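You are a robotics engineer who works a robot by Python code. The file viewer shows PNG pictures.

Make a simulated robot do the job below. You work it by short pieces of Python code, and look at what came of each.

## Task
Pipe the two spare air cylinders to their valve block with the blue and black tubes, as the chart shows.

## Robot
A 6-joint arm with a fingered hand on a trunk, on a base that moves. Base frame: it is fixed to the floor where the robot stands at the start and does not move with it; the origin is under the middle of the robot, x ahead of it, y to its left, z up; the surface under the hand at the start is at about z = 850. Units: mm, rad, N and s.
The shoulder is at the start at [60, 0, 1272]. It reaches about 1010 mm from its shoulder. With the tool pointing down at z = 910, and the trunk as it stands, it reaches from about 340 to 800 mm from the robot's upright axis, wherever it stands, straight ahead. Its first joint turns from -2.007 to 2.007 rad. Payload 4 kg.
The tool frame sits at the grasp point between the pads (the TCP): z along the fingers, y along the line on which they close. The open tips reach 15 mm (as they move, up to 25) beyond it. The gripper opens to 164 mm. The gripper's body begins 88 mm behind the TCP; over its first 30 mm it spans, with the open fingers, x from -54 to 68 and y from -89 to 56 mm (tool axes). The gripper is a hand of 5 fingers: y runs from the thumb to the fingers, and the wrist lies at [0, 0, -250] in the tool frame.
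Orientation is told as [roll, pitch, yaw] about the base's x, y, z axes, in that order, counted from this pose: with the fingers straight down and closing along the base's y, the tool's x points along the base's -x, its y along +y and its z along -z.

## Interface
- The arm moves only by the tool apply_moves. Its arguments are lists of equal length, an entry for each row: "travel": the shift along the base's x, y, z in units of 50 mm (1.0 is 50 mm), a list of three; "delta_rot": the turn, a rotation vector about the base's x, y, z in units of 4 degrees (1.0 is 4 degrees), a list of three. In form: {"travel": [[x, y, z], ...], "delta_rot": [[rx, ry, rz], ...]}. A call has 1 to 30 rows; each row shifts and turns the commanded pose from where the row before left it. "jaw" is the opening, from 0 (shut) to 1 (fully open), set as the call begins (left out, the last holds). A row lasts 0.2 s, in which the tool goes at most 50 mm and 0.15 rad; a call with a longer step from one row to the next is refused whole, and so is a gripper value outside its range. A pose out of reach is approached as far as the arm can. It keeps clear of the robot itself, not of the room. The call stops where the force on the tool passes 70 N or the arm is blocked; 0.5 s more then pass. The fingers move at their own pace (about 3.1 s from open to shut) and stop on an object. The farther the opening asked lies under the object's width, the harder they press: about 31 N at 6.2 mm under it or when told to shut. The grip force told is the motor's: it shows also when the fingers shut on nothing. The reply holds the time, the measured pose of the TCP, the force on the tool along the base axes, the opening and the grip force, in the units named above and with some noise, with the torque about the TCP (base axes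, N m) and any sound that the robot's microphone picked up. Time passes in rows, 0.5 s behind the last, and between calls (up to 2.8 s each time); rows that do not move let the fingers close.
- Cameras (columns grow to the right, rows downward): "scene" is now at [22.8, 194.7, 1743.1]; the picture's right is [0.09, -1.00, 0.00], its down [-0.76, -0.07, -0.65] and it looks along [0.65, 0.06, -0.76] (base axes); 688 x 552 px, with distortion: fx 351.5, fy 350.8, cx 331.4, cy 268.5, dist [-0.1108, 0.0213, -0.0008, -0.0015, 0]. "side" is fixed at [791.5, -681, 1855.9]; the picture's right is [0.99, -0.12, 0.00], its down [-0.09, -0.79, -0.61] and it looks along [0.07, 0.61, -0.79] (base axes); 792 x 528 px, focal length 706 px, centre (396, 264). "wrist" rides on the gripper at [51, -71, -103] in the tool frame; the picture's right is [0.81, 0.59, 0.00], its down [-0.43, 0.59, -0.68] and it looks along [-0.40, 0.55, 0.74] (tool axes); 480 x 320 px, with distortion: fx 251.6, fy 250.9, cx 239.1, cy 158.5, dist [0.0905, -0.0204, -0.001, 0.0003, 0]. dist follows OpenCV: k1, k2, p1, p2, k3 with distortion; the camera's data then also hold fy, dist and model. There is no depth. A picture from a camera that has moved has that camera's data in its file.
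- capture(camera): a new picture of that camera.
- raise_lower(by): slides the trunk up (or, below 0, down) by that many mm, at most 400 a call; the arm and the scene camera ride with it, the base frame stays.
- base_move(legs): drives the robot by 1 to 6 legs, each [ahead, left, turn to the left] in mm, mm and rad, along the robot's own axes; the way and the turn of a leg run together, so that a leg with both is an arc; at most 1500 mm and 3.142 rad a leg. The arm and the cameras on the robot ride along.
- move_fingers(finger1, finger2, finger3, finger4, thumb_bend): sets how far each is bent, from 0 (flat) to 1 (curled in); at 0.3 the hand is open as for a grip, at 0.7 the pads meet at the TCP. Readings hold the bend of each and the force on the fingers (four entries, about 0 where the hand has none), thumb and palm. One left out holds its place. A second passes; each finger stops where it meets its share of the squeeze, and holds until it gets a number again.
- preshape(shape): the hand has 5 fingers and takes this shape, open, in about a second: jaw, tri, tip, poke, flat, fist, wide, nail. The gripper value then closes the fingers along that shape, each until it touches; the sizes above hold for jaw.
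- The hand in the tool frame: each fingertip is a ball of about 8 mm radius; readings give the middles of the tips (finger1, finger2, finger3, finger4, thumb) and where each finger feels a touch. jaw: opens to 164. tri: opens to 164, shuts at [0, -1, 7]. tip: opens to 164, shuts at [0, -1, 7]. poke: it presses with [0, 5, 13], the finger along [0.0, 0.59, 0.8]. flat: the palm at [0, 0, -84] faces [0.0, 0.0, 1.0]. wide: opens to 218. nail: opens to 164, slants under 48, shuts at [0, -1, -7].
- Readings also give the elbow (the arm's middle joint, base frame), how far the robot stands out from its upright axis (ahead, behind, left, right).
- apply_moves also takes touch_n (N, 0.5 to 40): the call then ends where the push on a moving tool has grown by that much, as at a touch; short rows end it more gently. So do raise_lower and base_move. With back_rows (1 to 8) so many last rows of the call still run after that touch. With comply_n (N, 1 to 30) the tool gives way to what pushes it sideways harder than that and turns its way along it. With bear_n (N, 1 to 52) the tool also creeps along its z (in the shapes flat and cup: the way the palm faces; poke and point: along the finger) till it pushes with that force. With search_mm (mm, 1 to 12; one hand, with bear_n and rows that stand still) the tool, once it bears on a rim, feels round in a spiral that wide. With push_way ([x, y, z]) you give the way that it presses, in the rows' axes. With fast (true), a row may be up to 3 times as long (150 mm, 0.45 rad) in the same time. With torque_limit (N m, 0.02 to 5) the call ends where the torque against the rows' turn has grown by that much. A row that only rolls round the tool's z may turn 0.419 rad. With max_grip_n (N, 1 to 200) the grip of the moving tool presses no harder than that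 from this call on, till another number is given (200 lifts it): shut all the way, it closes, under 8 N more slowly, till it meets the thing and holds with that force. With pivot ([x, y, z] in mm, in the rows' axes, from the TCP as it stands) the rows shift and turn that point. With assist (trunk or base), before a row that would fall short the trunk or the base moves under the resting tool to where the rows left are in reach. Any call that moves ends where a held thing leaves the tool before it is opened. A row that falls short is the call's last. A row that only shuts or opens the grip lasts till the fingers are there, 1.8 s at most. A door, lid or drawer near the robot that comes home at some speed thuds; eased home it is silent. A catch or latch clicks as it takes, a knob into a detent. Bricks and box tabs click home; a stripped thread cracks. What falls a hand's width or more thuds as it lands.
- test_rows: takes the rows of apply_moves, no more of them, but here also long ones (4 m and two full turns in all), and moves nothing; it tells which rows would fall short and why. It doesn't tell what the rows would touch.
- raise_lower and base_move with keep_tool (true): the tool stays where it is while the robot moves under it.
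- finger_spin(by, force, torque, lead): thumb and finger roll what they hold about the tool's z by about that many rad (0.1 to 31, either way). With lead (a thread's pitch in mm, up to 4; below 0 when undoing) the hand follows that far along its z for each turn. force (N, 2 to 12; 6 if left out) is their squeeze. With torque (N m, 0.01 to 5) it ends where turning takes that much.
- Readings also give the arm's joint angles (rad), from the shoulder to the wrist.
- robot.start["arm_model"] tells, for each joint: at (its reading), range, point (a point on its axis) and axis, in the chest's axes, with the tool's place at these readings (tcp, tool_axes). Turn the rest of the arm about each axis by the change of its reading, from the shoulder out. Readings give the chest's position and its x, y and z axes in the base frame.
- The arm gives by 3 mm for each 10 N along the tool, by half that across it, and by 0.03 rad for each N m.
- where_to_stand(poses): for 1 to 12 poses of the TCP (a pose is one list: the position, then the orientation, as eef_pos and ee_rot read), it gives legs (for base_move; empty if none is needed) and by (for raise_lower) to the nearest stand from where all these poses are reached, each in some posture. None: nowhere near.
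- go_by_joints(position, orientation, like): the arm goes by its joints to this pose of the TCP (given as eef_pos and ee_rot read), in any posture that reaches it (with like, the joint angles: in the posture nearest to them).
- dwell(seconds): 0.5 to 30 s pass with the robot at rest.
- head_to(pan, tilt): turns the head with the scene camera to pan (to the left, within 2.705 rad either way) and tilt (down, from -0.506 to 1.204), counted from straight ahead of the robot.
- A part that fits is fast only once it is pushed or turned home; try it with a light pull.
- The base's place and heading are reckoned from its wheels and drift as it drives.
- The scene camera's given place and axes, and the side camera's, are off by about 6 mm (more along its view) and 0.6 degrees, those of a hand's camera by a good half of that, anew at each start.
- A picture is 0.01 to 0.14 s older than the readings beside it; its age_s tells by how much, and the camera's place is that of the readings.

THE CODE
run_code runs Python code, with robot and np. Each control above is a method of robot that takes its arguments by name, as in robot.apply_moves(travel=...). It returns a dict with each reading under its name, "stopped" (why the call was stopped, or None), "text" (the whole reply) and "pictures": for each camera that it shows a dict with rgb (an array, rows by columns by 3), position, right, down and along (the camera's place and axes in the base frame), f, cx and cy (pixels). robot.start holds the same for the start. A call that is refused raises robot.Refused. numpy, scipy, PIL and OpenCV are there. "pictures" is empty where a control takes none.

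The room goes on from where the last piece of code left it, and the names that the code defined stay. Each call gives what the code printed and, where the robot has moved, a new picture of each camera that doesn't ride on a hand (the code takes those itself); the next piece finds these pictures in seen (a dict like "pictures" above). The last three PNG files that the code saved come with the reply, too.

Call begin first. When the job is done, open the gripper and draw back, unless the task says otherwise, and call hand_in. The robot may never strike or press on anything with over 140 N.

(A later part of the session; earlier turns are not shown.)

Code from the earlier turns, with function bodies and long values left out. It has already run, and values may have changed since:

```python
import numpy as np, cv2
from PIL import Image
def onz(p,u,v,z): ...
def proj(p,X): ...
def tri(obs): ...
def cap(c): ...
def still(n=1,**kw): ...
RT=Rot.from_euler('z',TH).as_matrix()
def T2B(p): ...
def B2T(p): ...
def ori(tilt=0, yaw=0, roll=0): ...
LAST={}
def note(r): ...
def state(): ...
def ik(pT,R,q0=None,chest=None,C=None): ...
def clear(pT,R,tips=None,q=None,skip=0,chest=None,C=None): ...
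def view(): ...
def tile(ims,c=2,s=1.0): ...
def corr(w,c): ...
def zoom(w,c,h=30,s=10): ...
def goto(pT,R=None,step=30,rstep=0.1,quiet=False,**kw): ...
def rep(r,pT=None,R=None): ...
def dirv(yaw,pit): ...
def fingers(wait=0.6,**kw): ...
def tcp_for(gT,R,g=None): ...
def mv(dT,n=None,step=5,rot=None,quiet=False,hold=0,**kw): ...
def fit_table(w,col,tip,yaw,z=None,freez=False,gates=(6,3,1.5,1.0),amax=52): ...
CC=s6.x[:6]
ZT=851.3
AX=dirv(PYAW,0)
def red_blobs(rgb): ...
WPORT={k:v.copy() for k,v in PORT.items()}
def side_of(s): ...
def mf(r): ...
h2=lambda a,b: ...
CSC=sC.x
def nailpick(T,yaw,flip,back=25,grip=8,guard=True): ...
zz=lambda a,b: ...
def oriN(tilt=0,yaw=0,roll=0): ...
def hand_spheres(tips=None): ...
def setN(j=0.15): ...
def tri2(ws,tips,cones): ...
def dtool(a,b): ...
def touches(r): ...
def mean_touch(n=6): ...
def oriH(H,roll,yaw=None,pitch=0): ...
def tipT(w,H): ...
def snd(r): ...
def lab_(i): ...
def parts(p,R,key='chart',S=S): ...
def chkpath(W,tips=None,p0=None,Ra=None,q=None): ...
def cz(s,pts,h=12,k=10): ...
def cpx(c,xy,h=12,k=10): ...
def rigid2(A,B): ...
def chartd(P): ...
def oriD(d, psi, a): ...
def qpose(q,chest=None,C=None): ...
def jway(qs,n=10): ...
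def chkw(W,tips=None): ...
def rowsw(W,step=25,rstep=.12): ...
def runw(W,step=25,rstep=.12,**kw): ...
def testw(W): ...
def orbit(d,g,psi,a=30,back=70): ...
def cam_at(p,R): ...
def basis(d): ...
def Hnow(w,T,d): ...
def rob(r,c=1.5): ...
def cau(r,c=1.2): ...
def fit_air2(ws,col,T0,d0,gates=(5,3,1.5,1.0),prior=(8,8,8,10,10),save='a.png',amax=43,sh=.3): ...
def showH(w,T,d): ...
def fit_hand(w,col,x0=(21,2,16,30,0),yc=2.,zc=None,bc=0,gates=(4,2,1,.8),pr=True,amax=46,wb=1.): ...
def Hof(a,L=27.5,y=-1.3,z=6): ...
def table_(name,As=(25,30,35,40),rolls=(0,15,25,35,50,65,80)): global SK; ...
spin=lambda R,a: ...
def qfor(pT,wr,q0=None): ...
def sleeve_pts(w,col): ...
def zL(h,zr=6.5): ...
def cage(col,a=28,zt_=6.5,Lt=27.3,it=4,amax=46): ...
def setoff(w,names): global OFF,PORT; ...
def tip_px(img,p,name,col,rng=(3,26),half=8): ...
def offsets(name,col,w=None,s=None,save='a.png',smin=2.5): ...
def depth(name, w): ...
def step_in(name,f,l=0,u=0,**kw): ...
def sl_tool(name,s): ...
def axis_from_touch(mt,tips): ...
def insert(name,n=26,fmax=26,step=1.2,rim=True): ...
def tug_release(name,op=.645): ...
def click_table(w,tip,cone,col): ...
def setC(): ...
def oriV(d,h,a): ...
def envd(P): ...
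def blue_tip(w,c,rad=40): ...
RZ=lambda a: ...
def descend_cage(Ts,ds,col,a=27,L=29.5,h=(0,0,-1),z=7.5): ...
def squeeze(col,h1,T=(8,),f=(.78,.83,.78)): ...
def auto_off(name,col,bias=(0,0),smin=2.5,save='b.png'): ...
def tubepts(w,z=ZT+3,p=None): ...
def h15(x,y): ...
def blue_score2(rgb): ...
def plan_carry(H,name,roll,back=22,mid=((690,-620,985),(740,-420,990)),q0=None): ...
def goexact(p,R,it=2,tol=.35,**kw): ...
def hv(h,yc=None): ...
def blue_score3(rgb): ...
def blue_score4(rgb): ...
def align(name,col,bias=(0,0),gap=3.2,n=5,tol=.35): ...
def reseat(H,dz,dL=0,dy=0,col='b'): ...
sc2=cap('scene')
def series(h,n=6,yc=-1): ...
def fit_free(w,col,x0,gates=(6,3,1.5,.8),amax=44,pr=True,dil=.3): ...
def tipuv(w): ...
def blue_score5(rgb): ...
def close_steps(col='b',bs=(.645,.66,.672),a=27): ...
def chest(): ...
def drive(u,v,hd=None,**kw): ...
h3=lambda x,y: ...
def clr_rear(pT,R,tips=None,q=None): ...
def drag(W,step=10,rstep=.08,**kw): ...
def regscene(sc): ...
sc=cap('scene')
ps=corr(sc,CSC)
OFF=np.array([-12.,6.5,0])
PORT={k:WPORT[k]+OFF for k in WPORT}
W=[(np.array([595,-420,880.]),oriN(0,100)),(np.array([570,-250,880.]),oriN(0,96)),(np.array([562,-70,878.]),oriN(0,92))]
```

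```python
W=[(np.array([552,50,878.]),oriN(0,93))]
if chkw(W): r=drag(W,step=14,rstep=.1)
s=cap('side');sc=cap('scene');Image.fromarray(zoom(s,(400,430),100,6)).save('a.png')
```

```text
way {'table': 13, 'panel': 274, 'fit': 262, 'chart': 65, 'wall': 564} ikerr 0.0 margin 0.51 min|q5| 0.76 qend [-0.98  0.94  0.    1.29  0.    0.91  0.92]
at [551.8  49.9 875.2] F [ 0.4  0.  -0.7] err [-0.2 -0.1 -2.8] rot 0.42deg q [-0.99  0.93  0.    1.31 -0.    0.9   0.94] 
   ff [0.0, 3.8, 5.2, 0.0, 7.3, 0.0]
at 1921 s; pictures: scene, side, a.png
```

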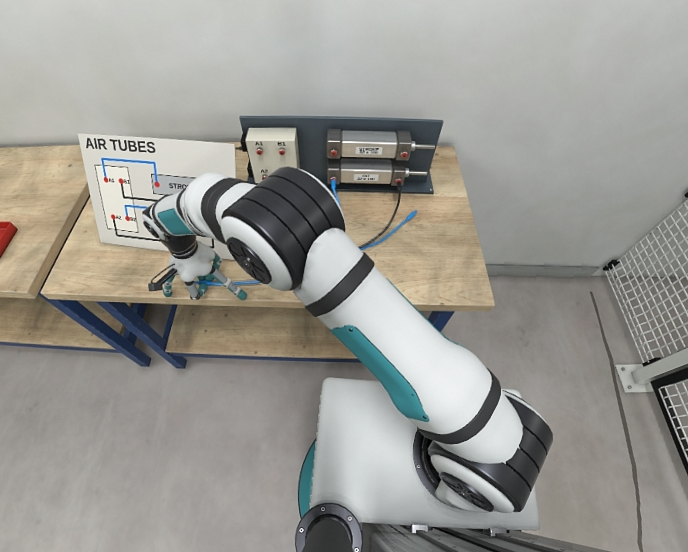

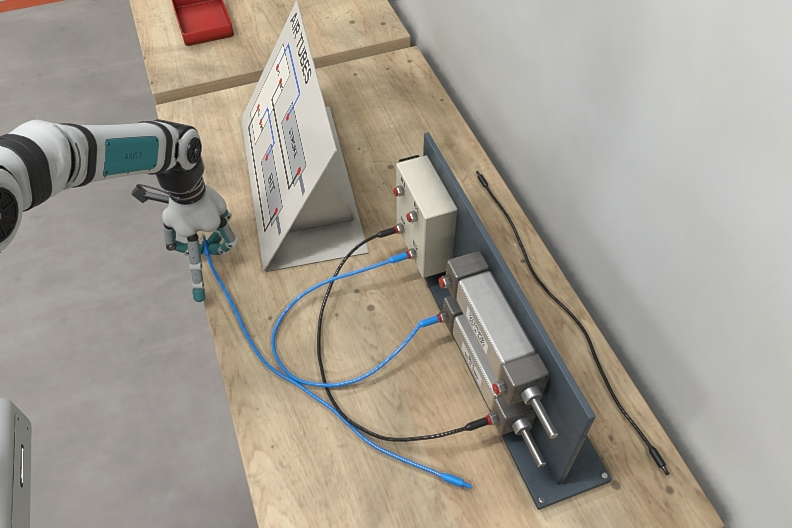

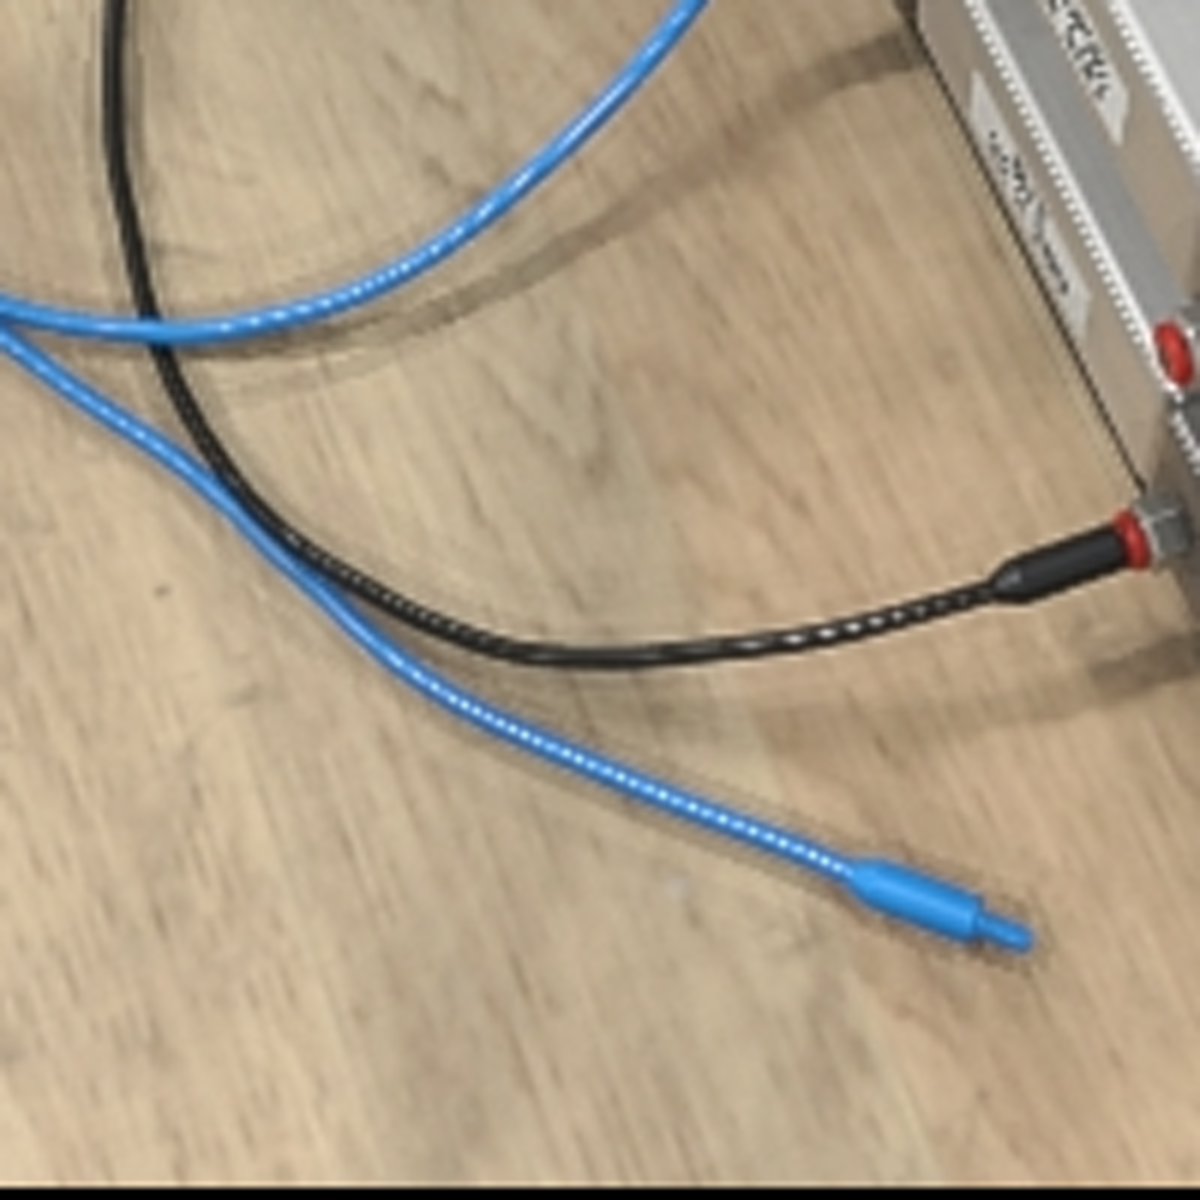

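```python
r=goto([566,62,862],oriN(0,90),step=6,touch_n=3);r=note(still(8,jaw=.18,max_grip_n=24));r=mv([0,0,50],step=10)
ps=side_of(cap('side'));a=B2T(onz(ps,472,486.5,ZT+6));b=B2T(onz(ps,443,476,ZT+6));print(a,b,np.degrees(np.arctan2(*(a-b)[[1,0]])))
q0=np.array(LAST['joint angles']);qv,e=ik([785,-500,935],ori(0,-45),[0,.7,0,1.6,0,.8,-.8]);print(qv.round(2),e)
qm=qfor([560,-250,990],(0,.75,0),q0)
W=jway([q0,qm,qv])
if chkw(W): r=runw(W,step=30,rstep=.14)
r=note(still(4,jaw=.16));w=view();Image.fromarray(w['rgb']).resize((960,640),Image.LANCZOS).save('c.png')
```

```text
at [562.9  60.9 864. ] F [ 0.1 -0.3 -1.1] err [-3.1 -1.1  2. ] rot 0.25deg q [-0.98  1.    0.    1.22  0.01  0.92  0.96] 
at [565.   61.8 914.4] F [0.5 1.4 0. ] q [-0.98  0.92  0.    1.23  0.01  0.99  0.96] 
[ 851.35 -494.93  857.3 ] [ 816.95 -467.4   857.3 ] -38.670731748489274
[ 0.01  0.71  0.    1.55  0.    0.88 -0.81] 3.814442563839647e-13
way {'table': 67, 'panel': 65, 'fit': 60, 'chart': 66, 'wall': 334} ikerr 0.0 margin 0.44 min|q5| 0.75 qend [ 0.01  0.71  0.    1.55  0.    0.88 -0.81]
at [ 786.1 -499.9  932.9] F [-1.1 -0.3  0.4] err [ 1.1  0.1 -2.1] rot 0.44deg q [ 0.01  0.71  0.    1.55  0.    0.88 -0.81]
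at 1934 s; pictures: scene, side, c.png
```

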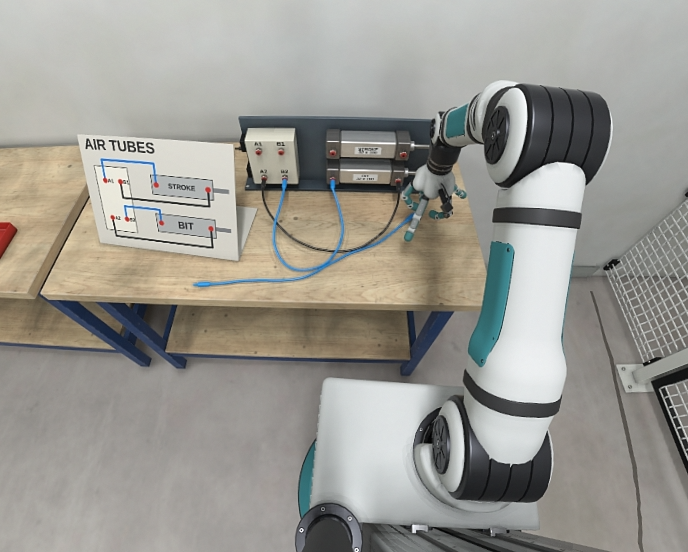

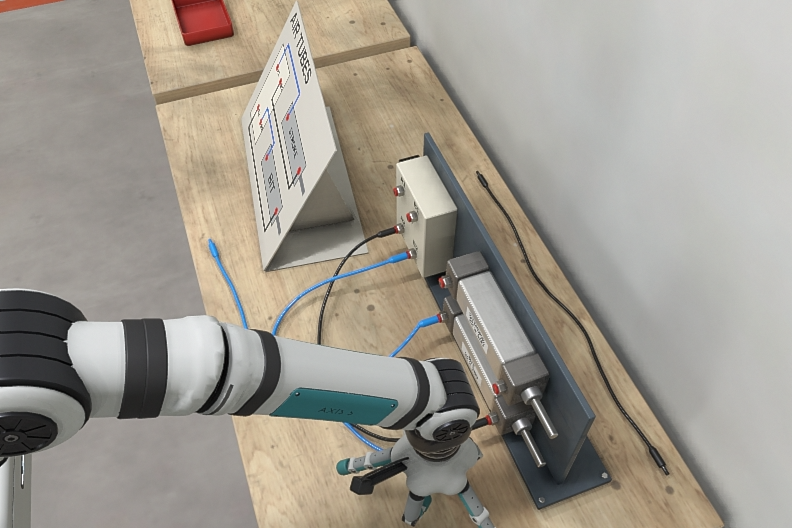

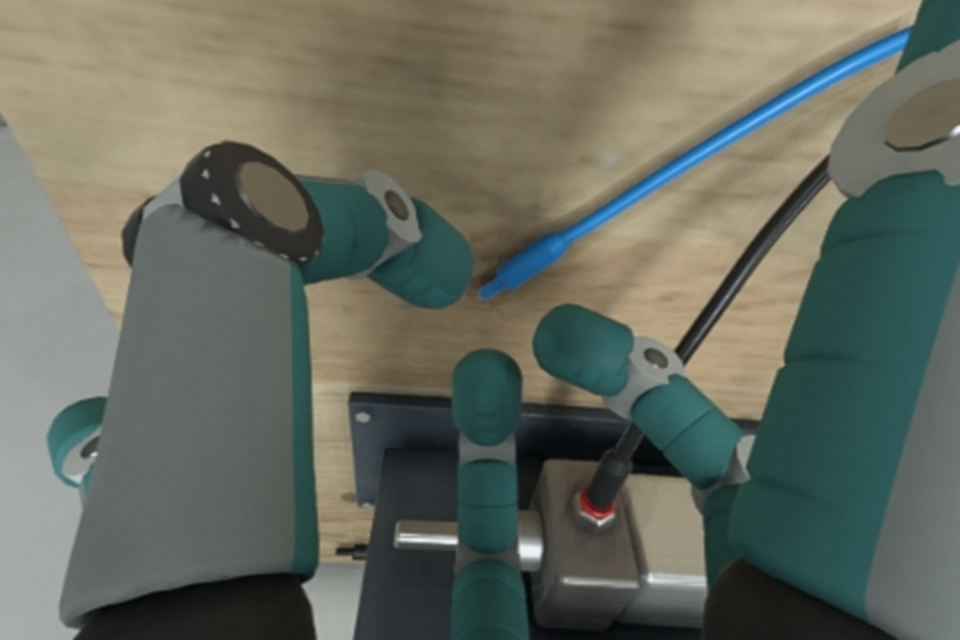

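```python
def click6(w,tip,cone,col,amax=44):
    p=corr(w,CC);a=B2T(onz(p,*h2(*tip),ZT+6));b=B2T(onz(p,*h2(*cone),ZT+6));yaw=np.degrees(np.arctan2(*(a-b)[[1,0]]));print(a.round(1),round(yaw,1),round(np.linalg.norm(a-b),1))
    T,yw,im=fit_table(w,col,a,yaw,z=ZT+6,amax=amax,gates=(4,2,1));Image.fromarray(im).save('a.png');return T,yw
T,yw=click6(w,(481,295),(572,236),'b')
def seg_clear(pT,R,a,b,r,tips=None):
    S=hand_spheres(tips);P=np.array(pT)+S[:,:3]@(RT.T@R).T;a=np.array(a,float);e=np.array(b)-a;t=np.clip((P-a)@e/(e@e),0,1);return round((np.linalg.norm(P-a-t[:,None]*e,axis=1)-S[:,3]-r).min())
SK=[np.zeros(3)]
for yaw in (-40,-50,-60):
    R=ori(0,yaw);g=T-dirv(yw,0)*27;c=tcp_for([g[0],g[1],0],R,np.array([0,-1.5,0]));c[2]=852
    print(yaw,clear(c,R),'BR sleeve',[seg_clear(c+[0,0,z],R,PORT['BR'],PORT['BR']-AX*34,6) for z in(0,20,40,60)],'tube',seg_clear(c,R,PORT['BR']-AX*34,PORT['BR']-AX*100-[0,0,20],3))
```

```text
[ 844.3 -491.5  857.3] -40.4 48.7
sleeve tip [ 844.3 -491.3  857.3] yaw -38.8 n 118 rms 0.19
-40 {'table': -1, 'panel': 16, 'fit': 16, 'chart': 374, 'wall': 295} BR sleeve [8, 10, 10, 14] tube -2
-50 {'table': -1, 'panel': 20, 'fit': 23, 'chart': 376, 'wall': 295} BR sleeve [7, 9, 9, 9] tube -4
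-60 {'table': -1, 'panel': 27, 'fit': 24, 'chart': 361, 'wall': 295} BR sleeve [0, 0, 0, 2] tube -7
at 1934 s; pictures: a.png
```

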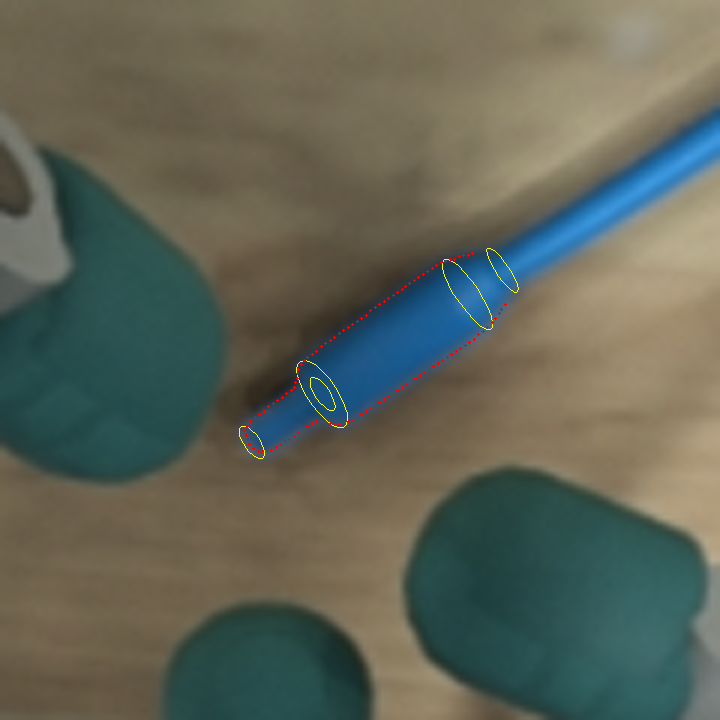

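```python
g=T-dirv(yw,0)*27
r=goto([g[0]-3,g[1]-4,905],ori(0,-42),step=10,touch_n=4)
r=nailpick(np.array([g[0],g[1],0]),-42,False,back=0)
w=view();Image.fromarray(w['rgb']).resize((960,640),Image.LANCZOS).save('c.png')
```

```text
at [ 820.4 -477.9  906.8] F [-0.7 -0.6  0.2] err [0.1 0.4 1.8] rot 0.53deg q [-0.02  0.83  0.    1.41  0.01  0.9  -0.83] 
at [ 823.9 -475.7  851.3] F [-0.5 -0.2  2.3] q [-0.03  0.94  0.    1.37  0.01  0.82 -0.82] STOP stopped in row 14: the force on the tool changed by as much as was asked; the commanded pose now lies on the row's line, as far along as the tool got
open 8.1 grip 5.1 tips [[7.5, 10.8, -6.3], [-7.4, 11.1, -6.8], [-0.1, -13.6, -7.3]] ff [2.0, 3.2, 3.0, 1.7, 6.0, 0.0] F [-1.7  0.   4.5] ['touch: [[106.2, -34.1, 2.1], [7.9, 4.8, -5.7], [-7.1, 5.3, -5.7], [-105.0, -33.9, 3.2], [0.2, -6.8, -5.7]]']
at [ 820.5 -474.8  865.4] F [-2.8  1.1 -3.3] q [-0.03  0.91  0.    1.39 -0.01  0.84 -0.81] 
open 8.2 grip 7.9 tips [[8.2, 10.2, -7.1], [-7.4, 11.1, -6.8], [-0.4, -11.8, -6.9]] ff [0.0, 4.7, 4.1, 0.1, 8.4, 0.0] F [-2.8  1.1 -3.3] ['touch: [-, [8.4, 5.5, -6.1], [-7.6, 4.5, -6.2], -, [-0.2, -6.3, -6.1]]']
at 1947 s; pictures: scene, side, c.png
```

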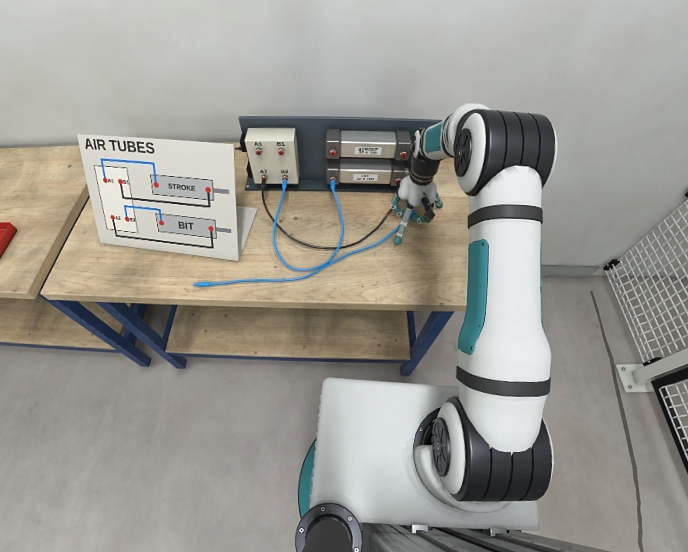

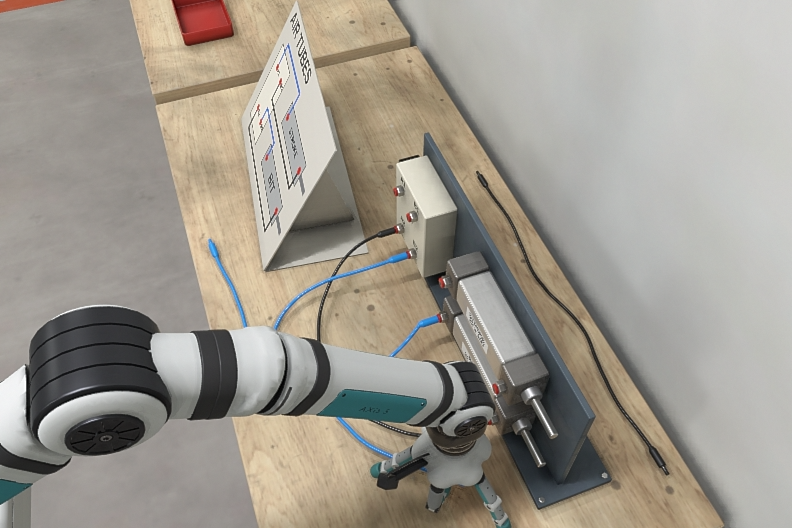

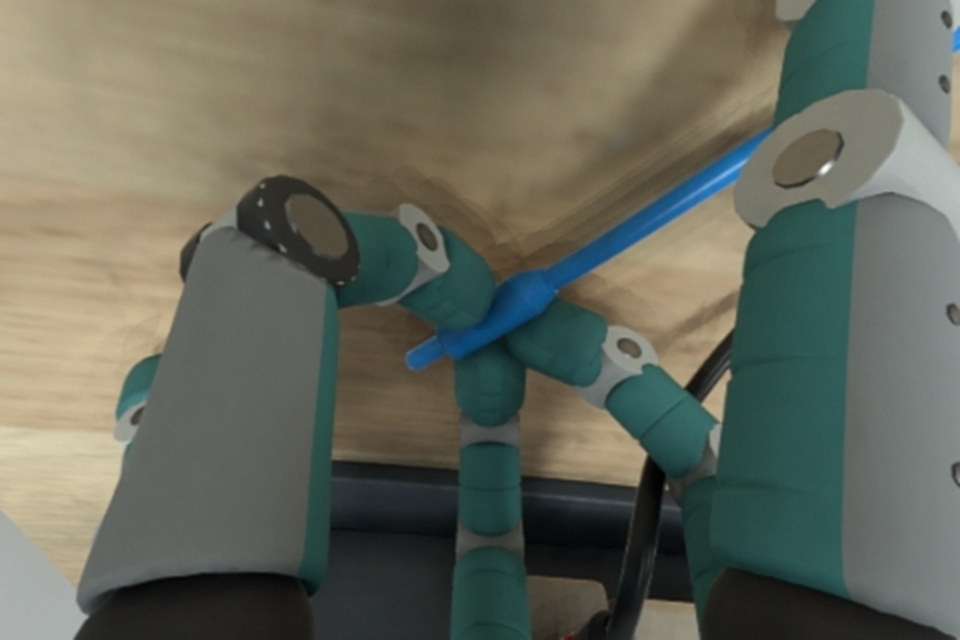

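```python
r=state();print(B2T(r['mean force']),r['wrist_torque'],r['finger forces'])
r=mv([-14,-14,0],step=3,touch_n=4,hold=2);print(B2T(r.get('mean force',r['contact_force'])))
w=view();Image.fromarray(w['rgb']).resize((960,640),Image.LANCZOS).save('c.png')
```

```text
[-2.66  0.73 -2.1 ] [-0.1, -0.1, 0.13] [0.1, 4.7, 4.1, 0.0, 8.4, 0.1]
at [ 810.6 -489.2  866.3] F [-0.5  0.5  0.2] q [-0.01  0.87  0.    1.45 -0.    0.82 -0.84] 
[-0.25  0.44  0.25]
at 1950 s; pictures: scene, side, c.png
```

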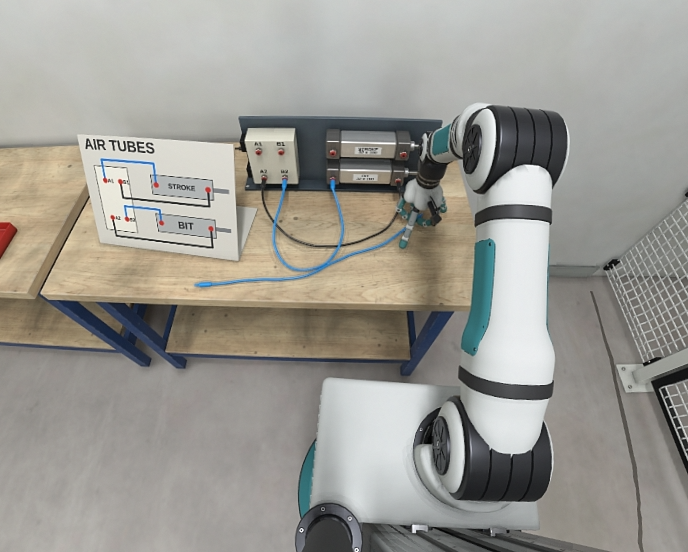

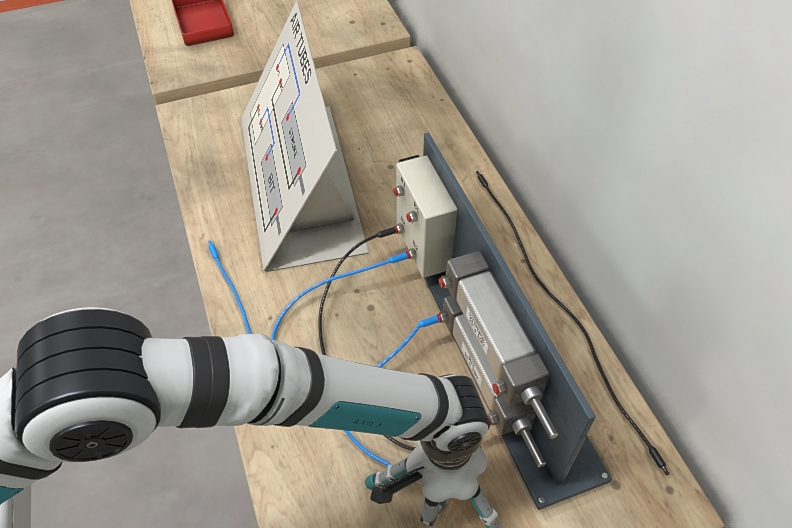

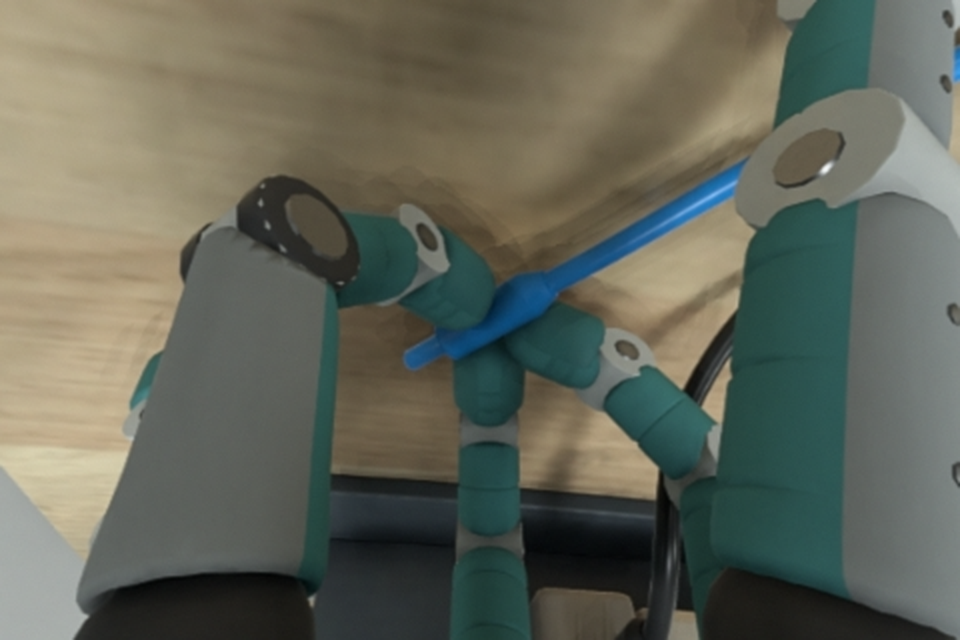

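```python
W=[(np.array([790,-550,874.]),ori(0,-55)),(np.array([700,-660,874.]),ori(0,-80)),(np.array([655,-748,868.]),ori(0,-88))]
if chkw(W) or True: r=drag(W,step=12,rstep=.1)
sc=cap('scene');Image.fromarray(zoom(sc,(490,260),80,4)).save('b.png')
```

```text
way {'table': 3, 'panel': 56, 'fit': 56, 'chart': 411, 'wall': 320} ikerr 0.0 margin 0.60 min|q5| 0.65 qend [ 0.5   0.69  0.    1.79  0.    0.65 -0.54]
at [ 789.5 -550.5  875. ] F [ 0.1 -0.3 -1.1] err [-0.5 -0.5  1. ] rot 0.25deg q [ 0.09  0.82  0.    1.52 -0.    0.8  -0.71] 
   ff [0.0, 4.4, 4.5, 0.0, 7.8, 0.0]
at [ 699.3 -659.9  873.7] F [-0.7  0.   0.9] err [-0.7  0.1 -0.3] rot 0.22deg q [ 0.32  0.69  0.    1.78 -0.    0.67 -0.49] 
   ff [0.1, 4.4, 4.6, 0.0, 7.9, 0.1]
at [ 654.7 -748.2  869.1] F [ 0.1 -0.2  0.2] err [-0.3 -0.2  1.1] rot 0.21deg q [ 0.5   0.69  0.    1.8   0.    0.65 -0.55] 
   ff [0.1, 4.4, 4.6, 0.0, 7.7, 0.0]
at 1958 s; pictures: scene, side, a.png, b.png
```

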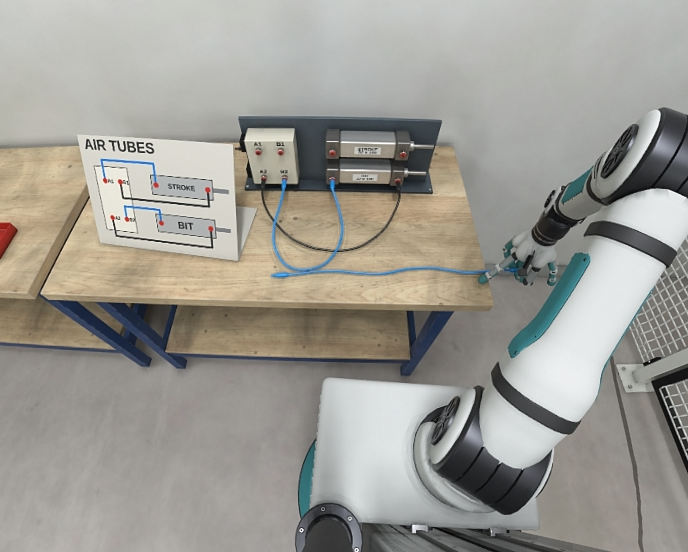

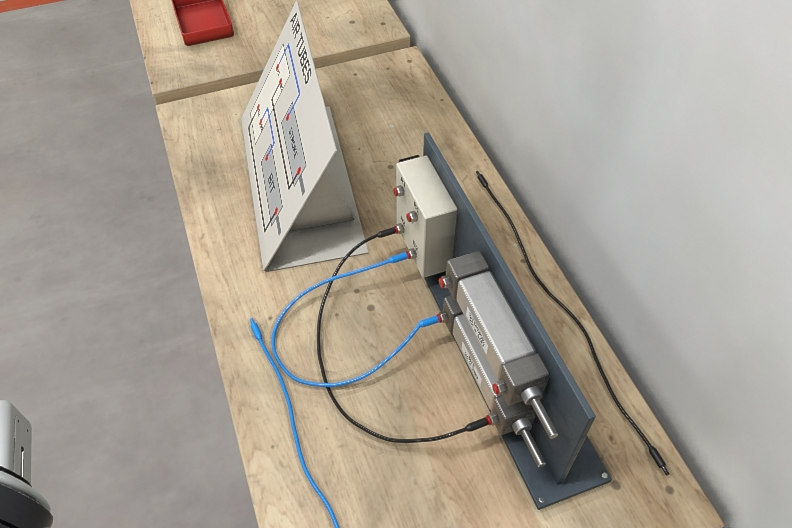

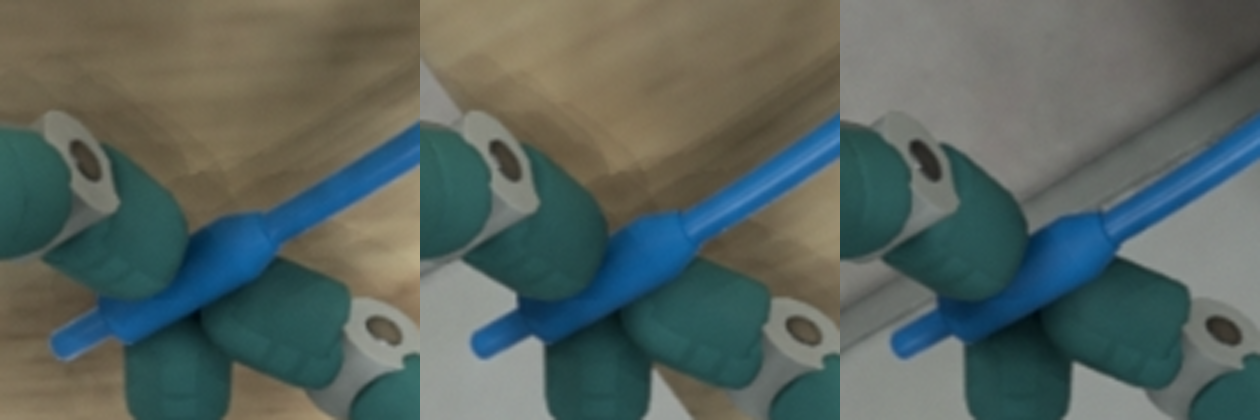

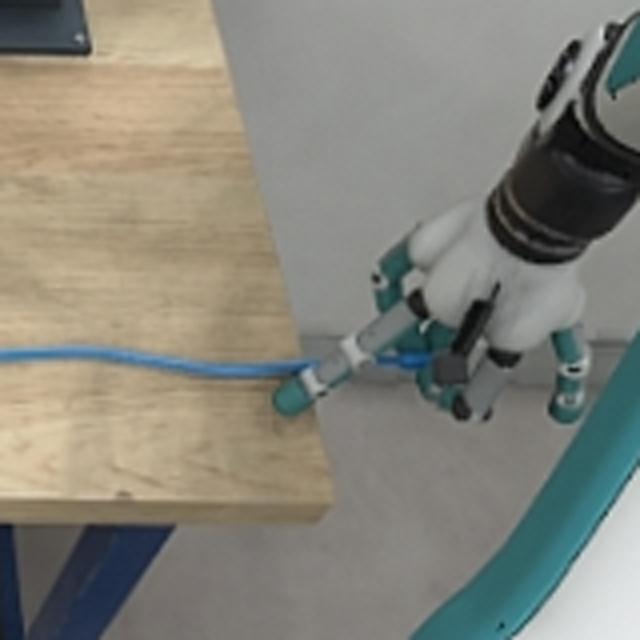

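```python
r=mv([0,0,-6],step=2,quiet=True,touch_n=3);r=note(still(8,jaw=.2,max_grip_n=24));r=mv([0,0,55],step=8)
w=view();setC();sc=cap('scene');w2=view()
Image.fromarray(np.hstack([zoom(sc,(490,260),80,4),cv2.resize(w2['rgb'],(960,640))])).save('c.png')
```

```text
at [ 654.9 -747.4  917.9] F [ 0.1 -1.2  0.6] q [ 0.5   0.59  0.    1.81  0.    0.74 -0.55] 
bend [1.0, 0.65, 0.65, 0.56, 0.64] tips [[-20.2, 7.0, -47.2], [11.0, 15.4, 5.8], [-10.9, 14.9, 7.7], [-34.7, -10.3, 6.5], [0.1, -19.6, 5.9]] ff [0.0, 0.0, 0.1, 0.0, 0.1, 0.0] grip 0.0 open 47.9
at 1976 s; pictures: scene, side, c.png
```

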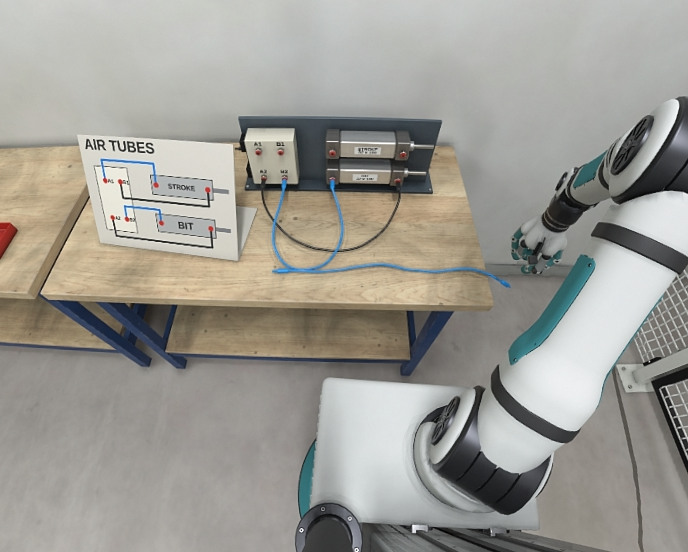

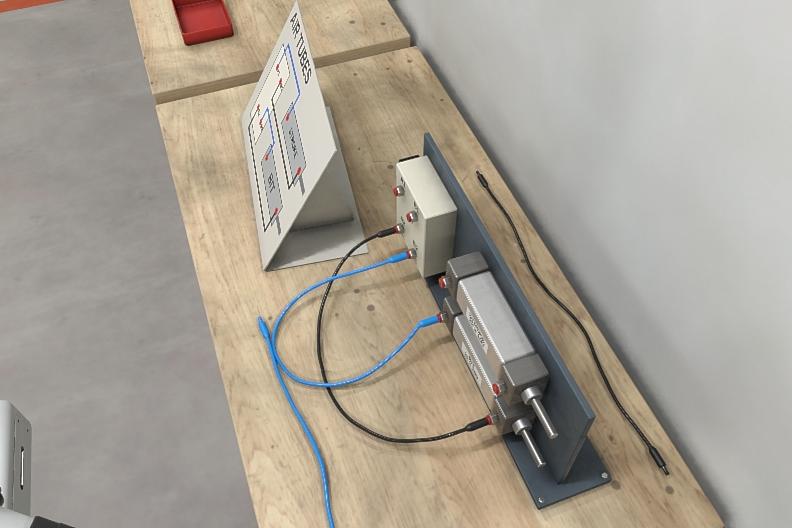

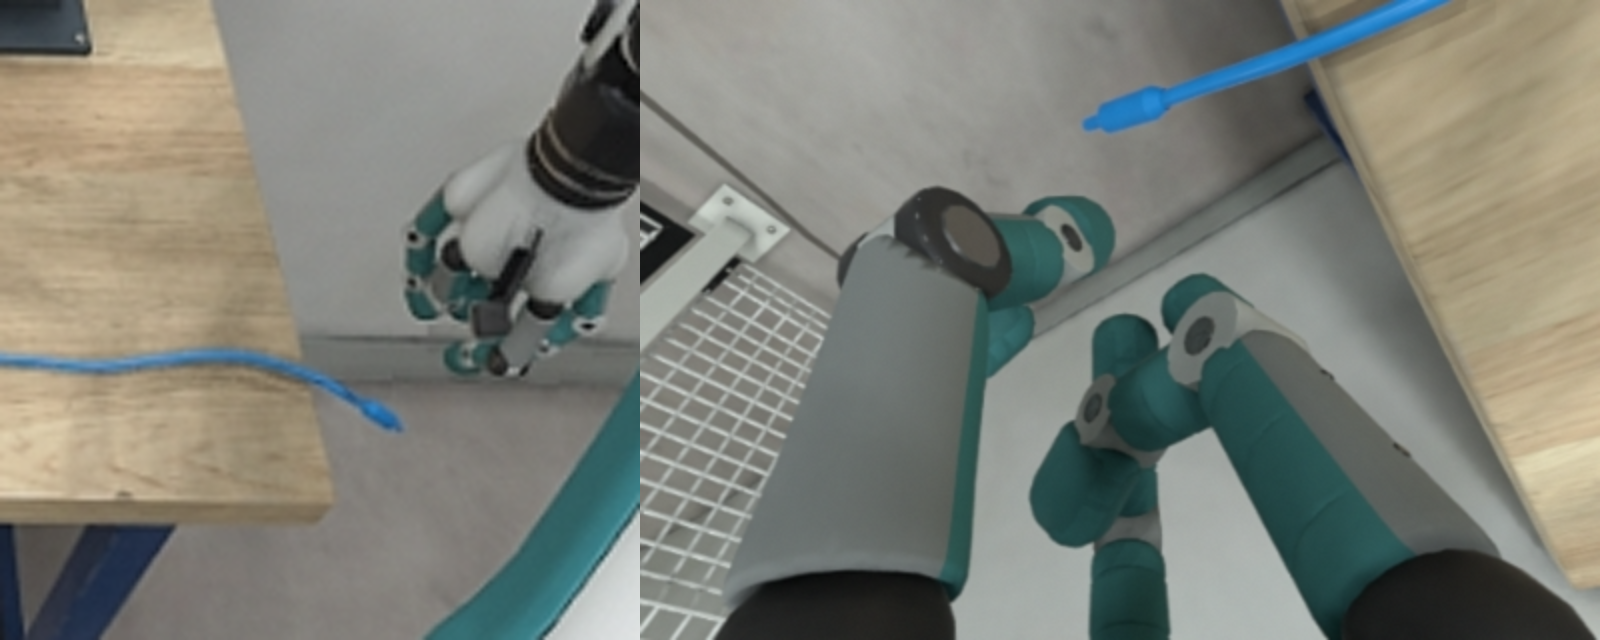

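```python
wa=w2;r=note(robot.raise_lower(by=-170,keep_tool=True));rep(r)
W=[(np.array([655,-750,925.]),ori(0,-90-60)),(np.array([660,-750,915.]),ori(0,-90-120)),(np.array([660,-745,885.]),oriN(0,-90))]
if chkw(W): r=runw(W,step=20,rstep=.14)
wb=view();r=goto([700,-750,880],oriN(0,-90),step=15);wc=view()
tile([wa,wb,wc],2,1.5).save('c.png')
```

```text
at [ 655.2 -747.6  918.3] F [ 0.3  0.1 -0.7] q [ 0.5   0.34  0.    1.71  0.    1.09 -0.55] 
way {'table': 35, 'panel': 237, 'fit': 278, 'chart': 622, 'wall': 420} ikerr 0.0 margin 0.30 min|q5| 1.03 qend [ 0.48  0.38  0.    1.73 -0.    1.03  2.65]
at [ 659.  -746.5  882.1] F [0.6 0.7 0.4] err [-1.  -1.5 -2.9] rot 0.36deg q [ 0.49  0.39  0.    1.73 -0.01  1.02  2.65] 
at [ 700.3 -749.2  882.7] F [ 0.5 -0.7  0.3] err [0.3 0.8 2.7] rot 0.24deg q [ 0.46  0.48  0.    1.59 -0.    1.06  2.68]
at 1986 s; pictures: scene, side, c.png
```

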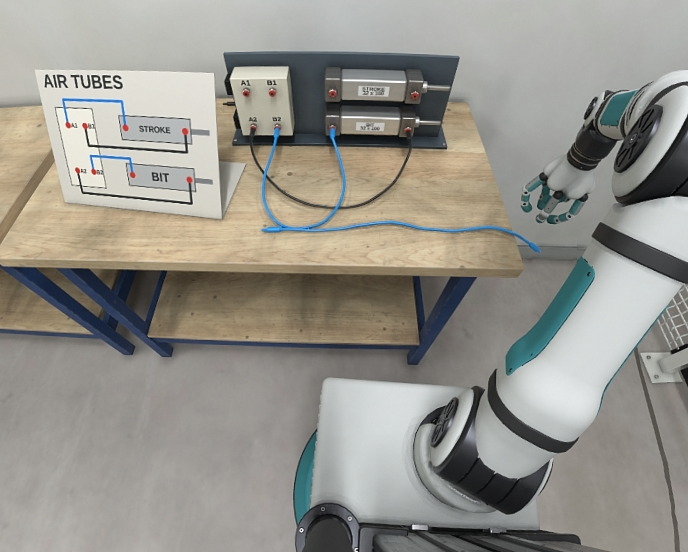

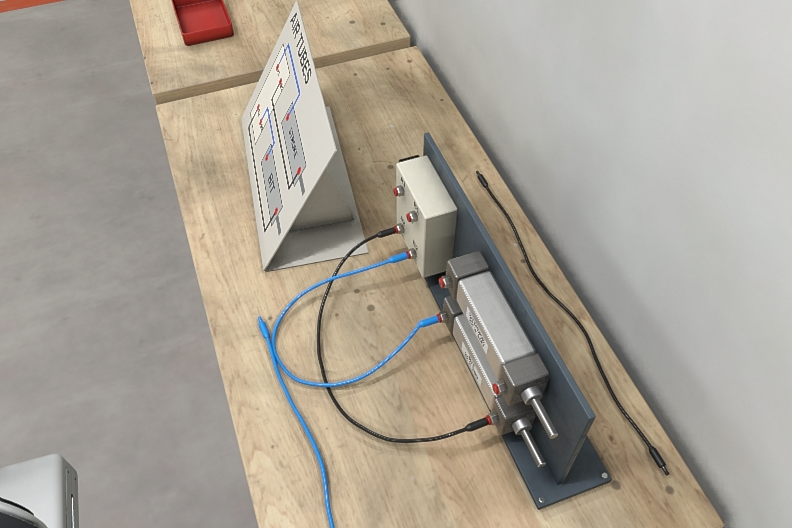

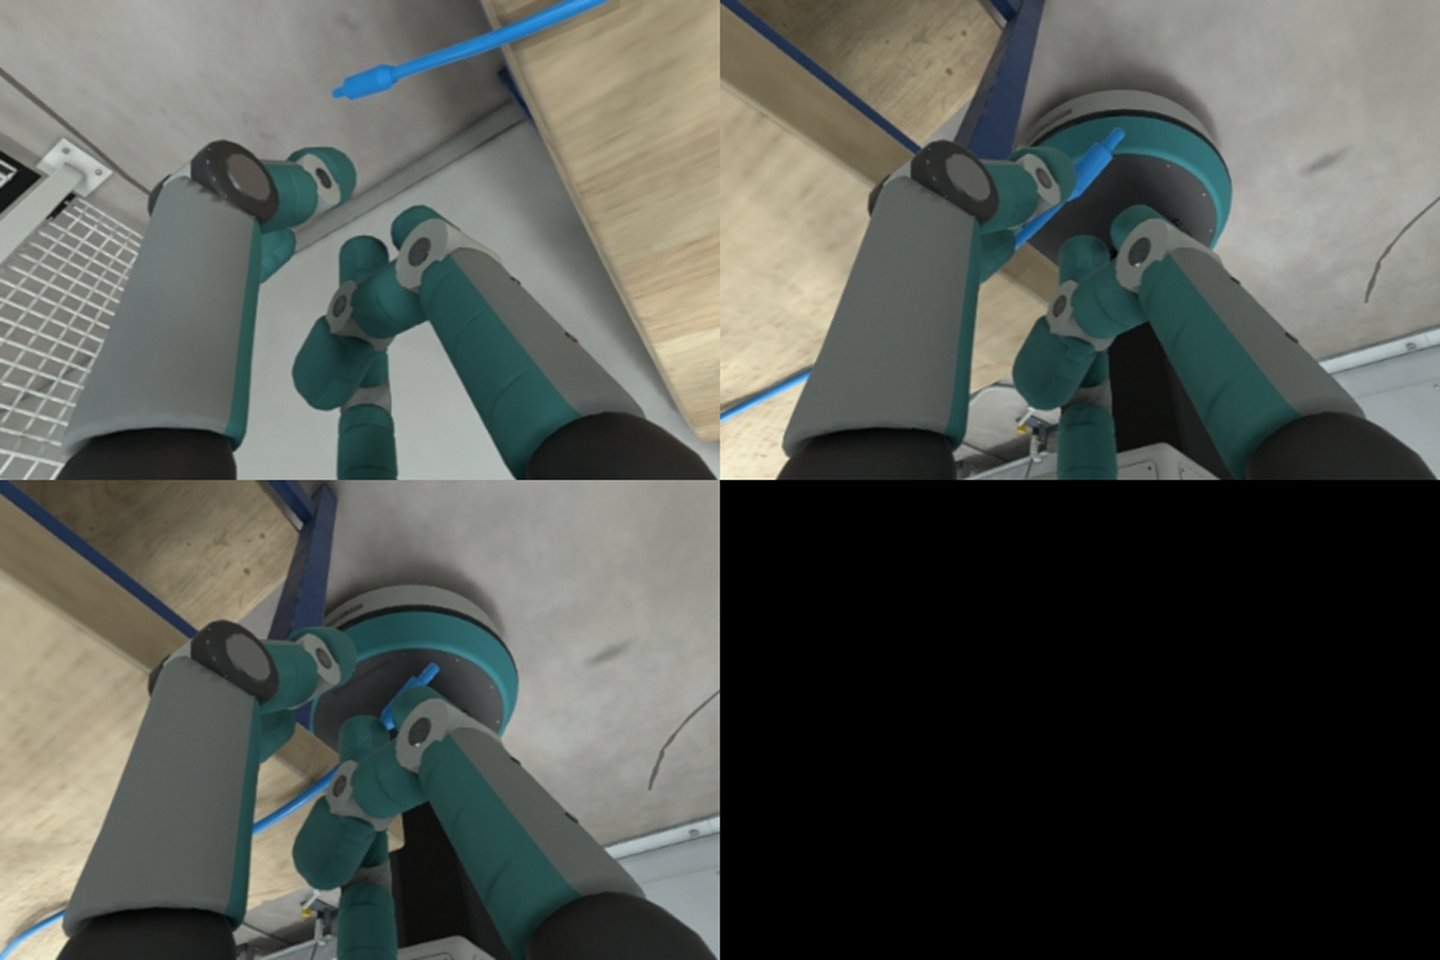

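```python
r=goto([660,-720,885],oriN(0,-90),step=15,quiet=True);wd=view()
tp=[h15(333,94),h15(1120-720,131),h15(435,667-480)]
a_,e1=tri([(corr(w,CC),*uv) for w,uv in zip((wa,wb,wc),tp)]);print(B2T(a_),e1)
blue_score=blue_score5
Ts,ds=fit_air2([wa,wb,wd],'b',B2T(a_),dirv(-95,-33),gates=(5,3,1.5,1.0),amax=44);print(np.degrees(np.arcsin(ds[2])),np.degrees(np.arctan2(ds[1],ds[0])))
```

```text
[ 645.24 -760.46  802.24] [0.21, 0.26, 0.05]
air: tip [ 645.2 -760.   801.8] dir [-0.   -0.8  -0.61] n [57, 25, 40] shift [-0.2 -0.2  0.1  0.   0.5  0.1  0.2 -0.3 -0.3  0.2]
-37.324027132626426 -90.3224056925713
at 1988 s; pictures: scene, side, a.png
```

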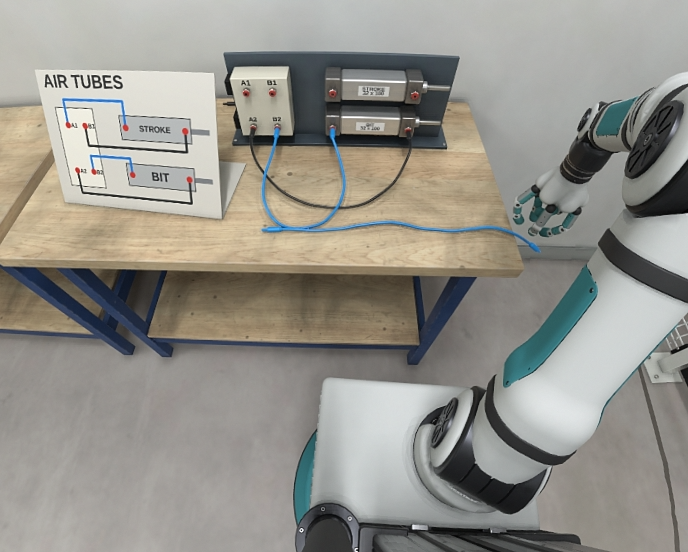

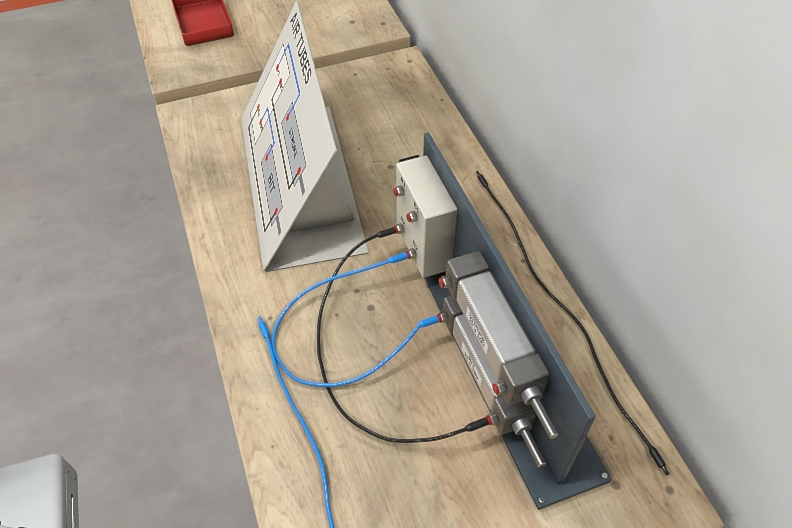

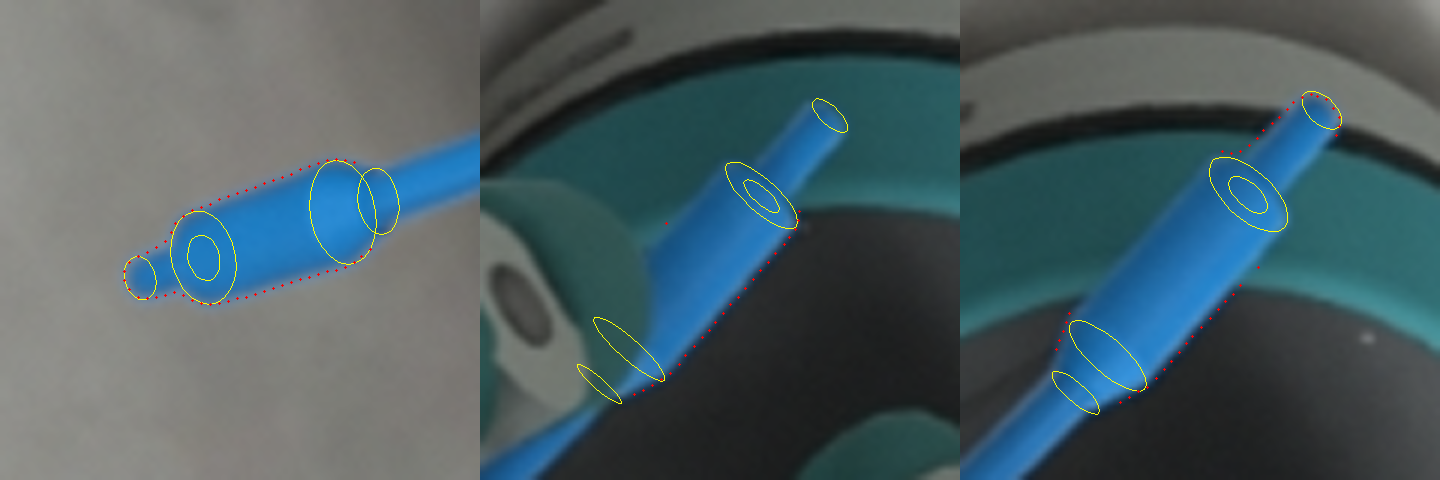

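```python
fingers(finger2=.63,finger3=.63,thumb_bend=.63,finger4=.545,wait=1)
p=corr(wa,CC);print([B2T(onz(p,*h15(*uv),ZT)).round(0) for uv in ((492,15),(580,205),(690,420))])
for a in (28,25,22):
  for rz in (0,4):
    Rg=oriV(ds,(0,0,-1),a)@RZ(rz);pg=tcp_for(Ts-ds*29,Rg,np.array([0,-1.5,6.3]));print(a,rz,clear(pg,Rg)['table'],clear(pg-B2T(Rg[:,2])*20,Rg)['table'],ik(pg,Rg)[0].round(2))
```

```text
[array([ 641., -680.,  851.]), array([ 756., -673.,  851.]), array([1100., -653.,  851.])]
28 0 1 9 [0.55 0.48 0.   1.76 0.16 0.99 2.49]
28 4 3 10 [0.55 0.48 0.   1.76 0.16 0.99 2.56]
25 0 3 12 [0.57 0.5  0.   1.74 0.21 1.03 2.45]
25 4 4 13 [0.57 0.5  0.   1.74 0.21 1.03 2.52]
22 0 4 15 [0.59 0.52 0.   1.71 0.25 1.07 2.41]
22 4 6 16 [0.59 0.52 0.   1.71 0.25 1.07 2.48]
at 1990 s; pictures: scene, side
```

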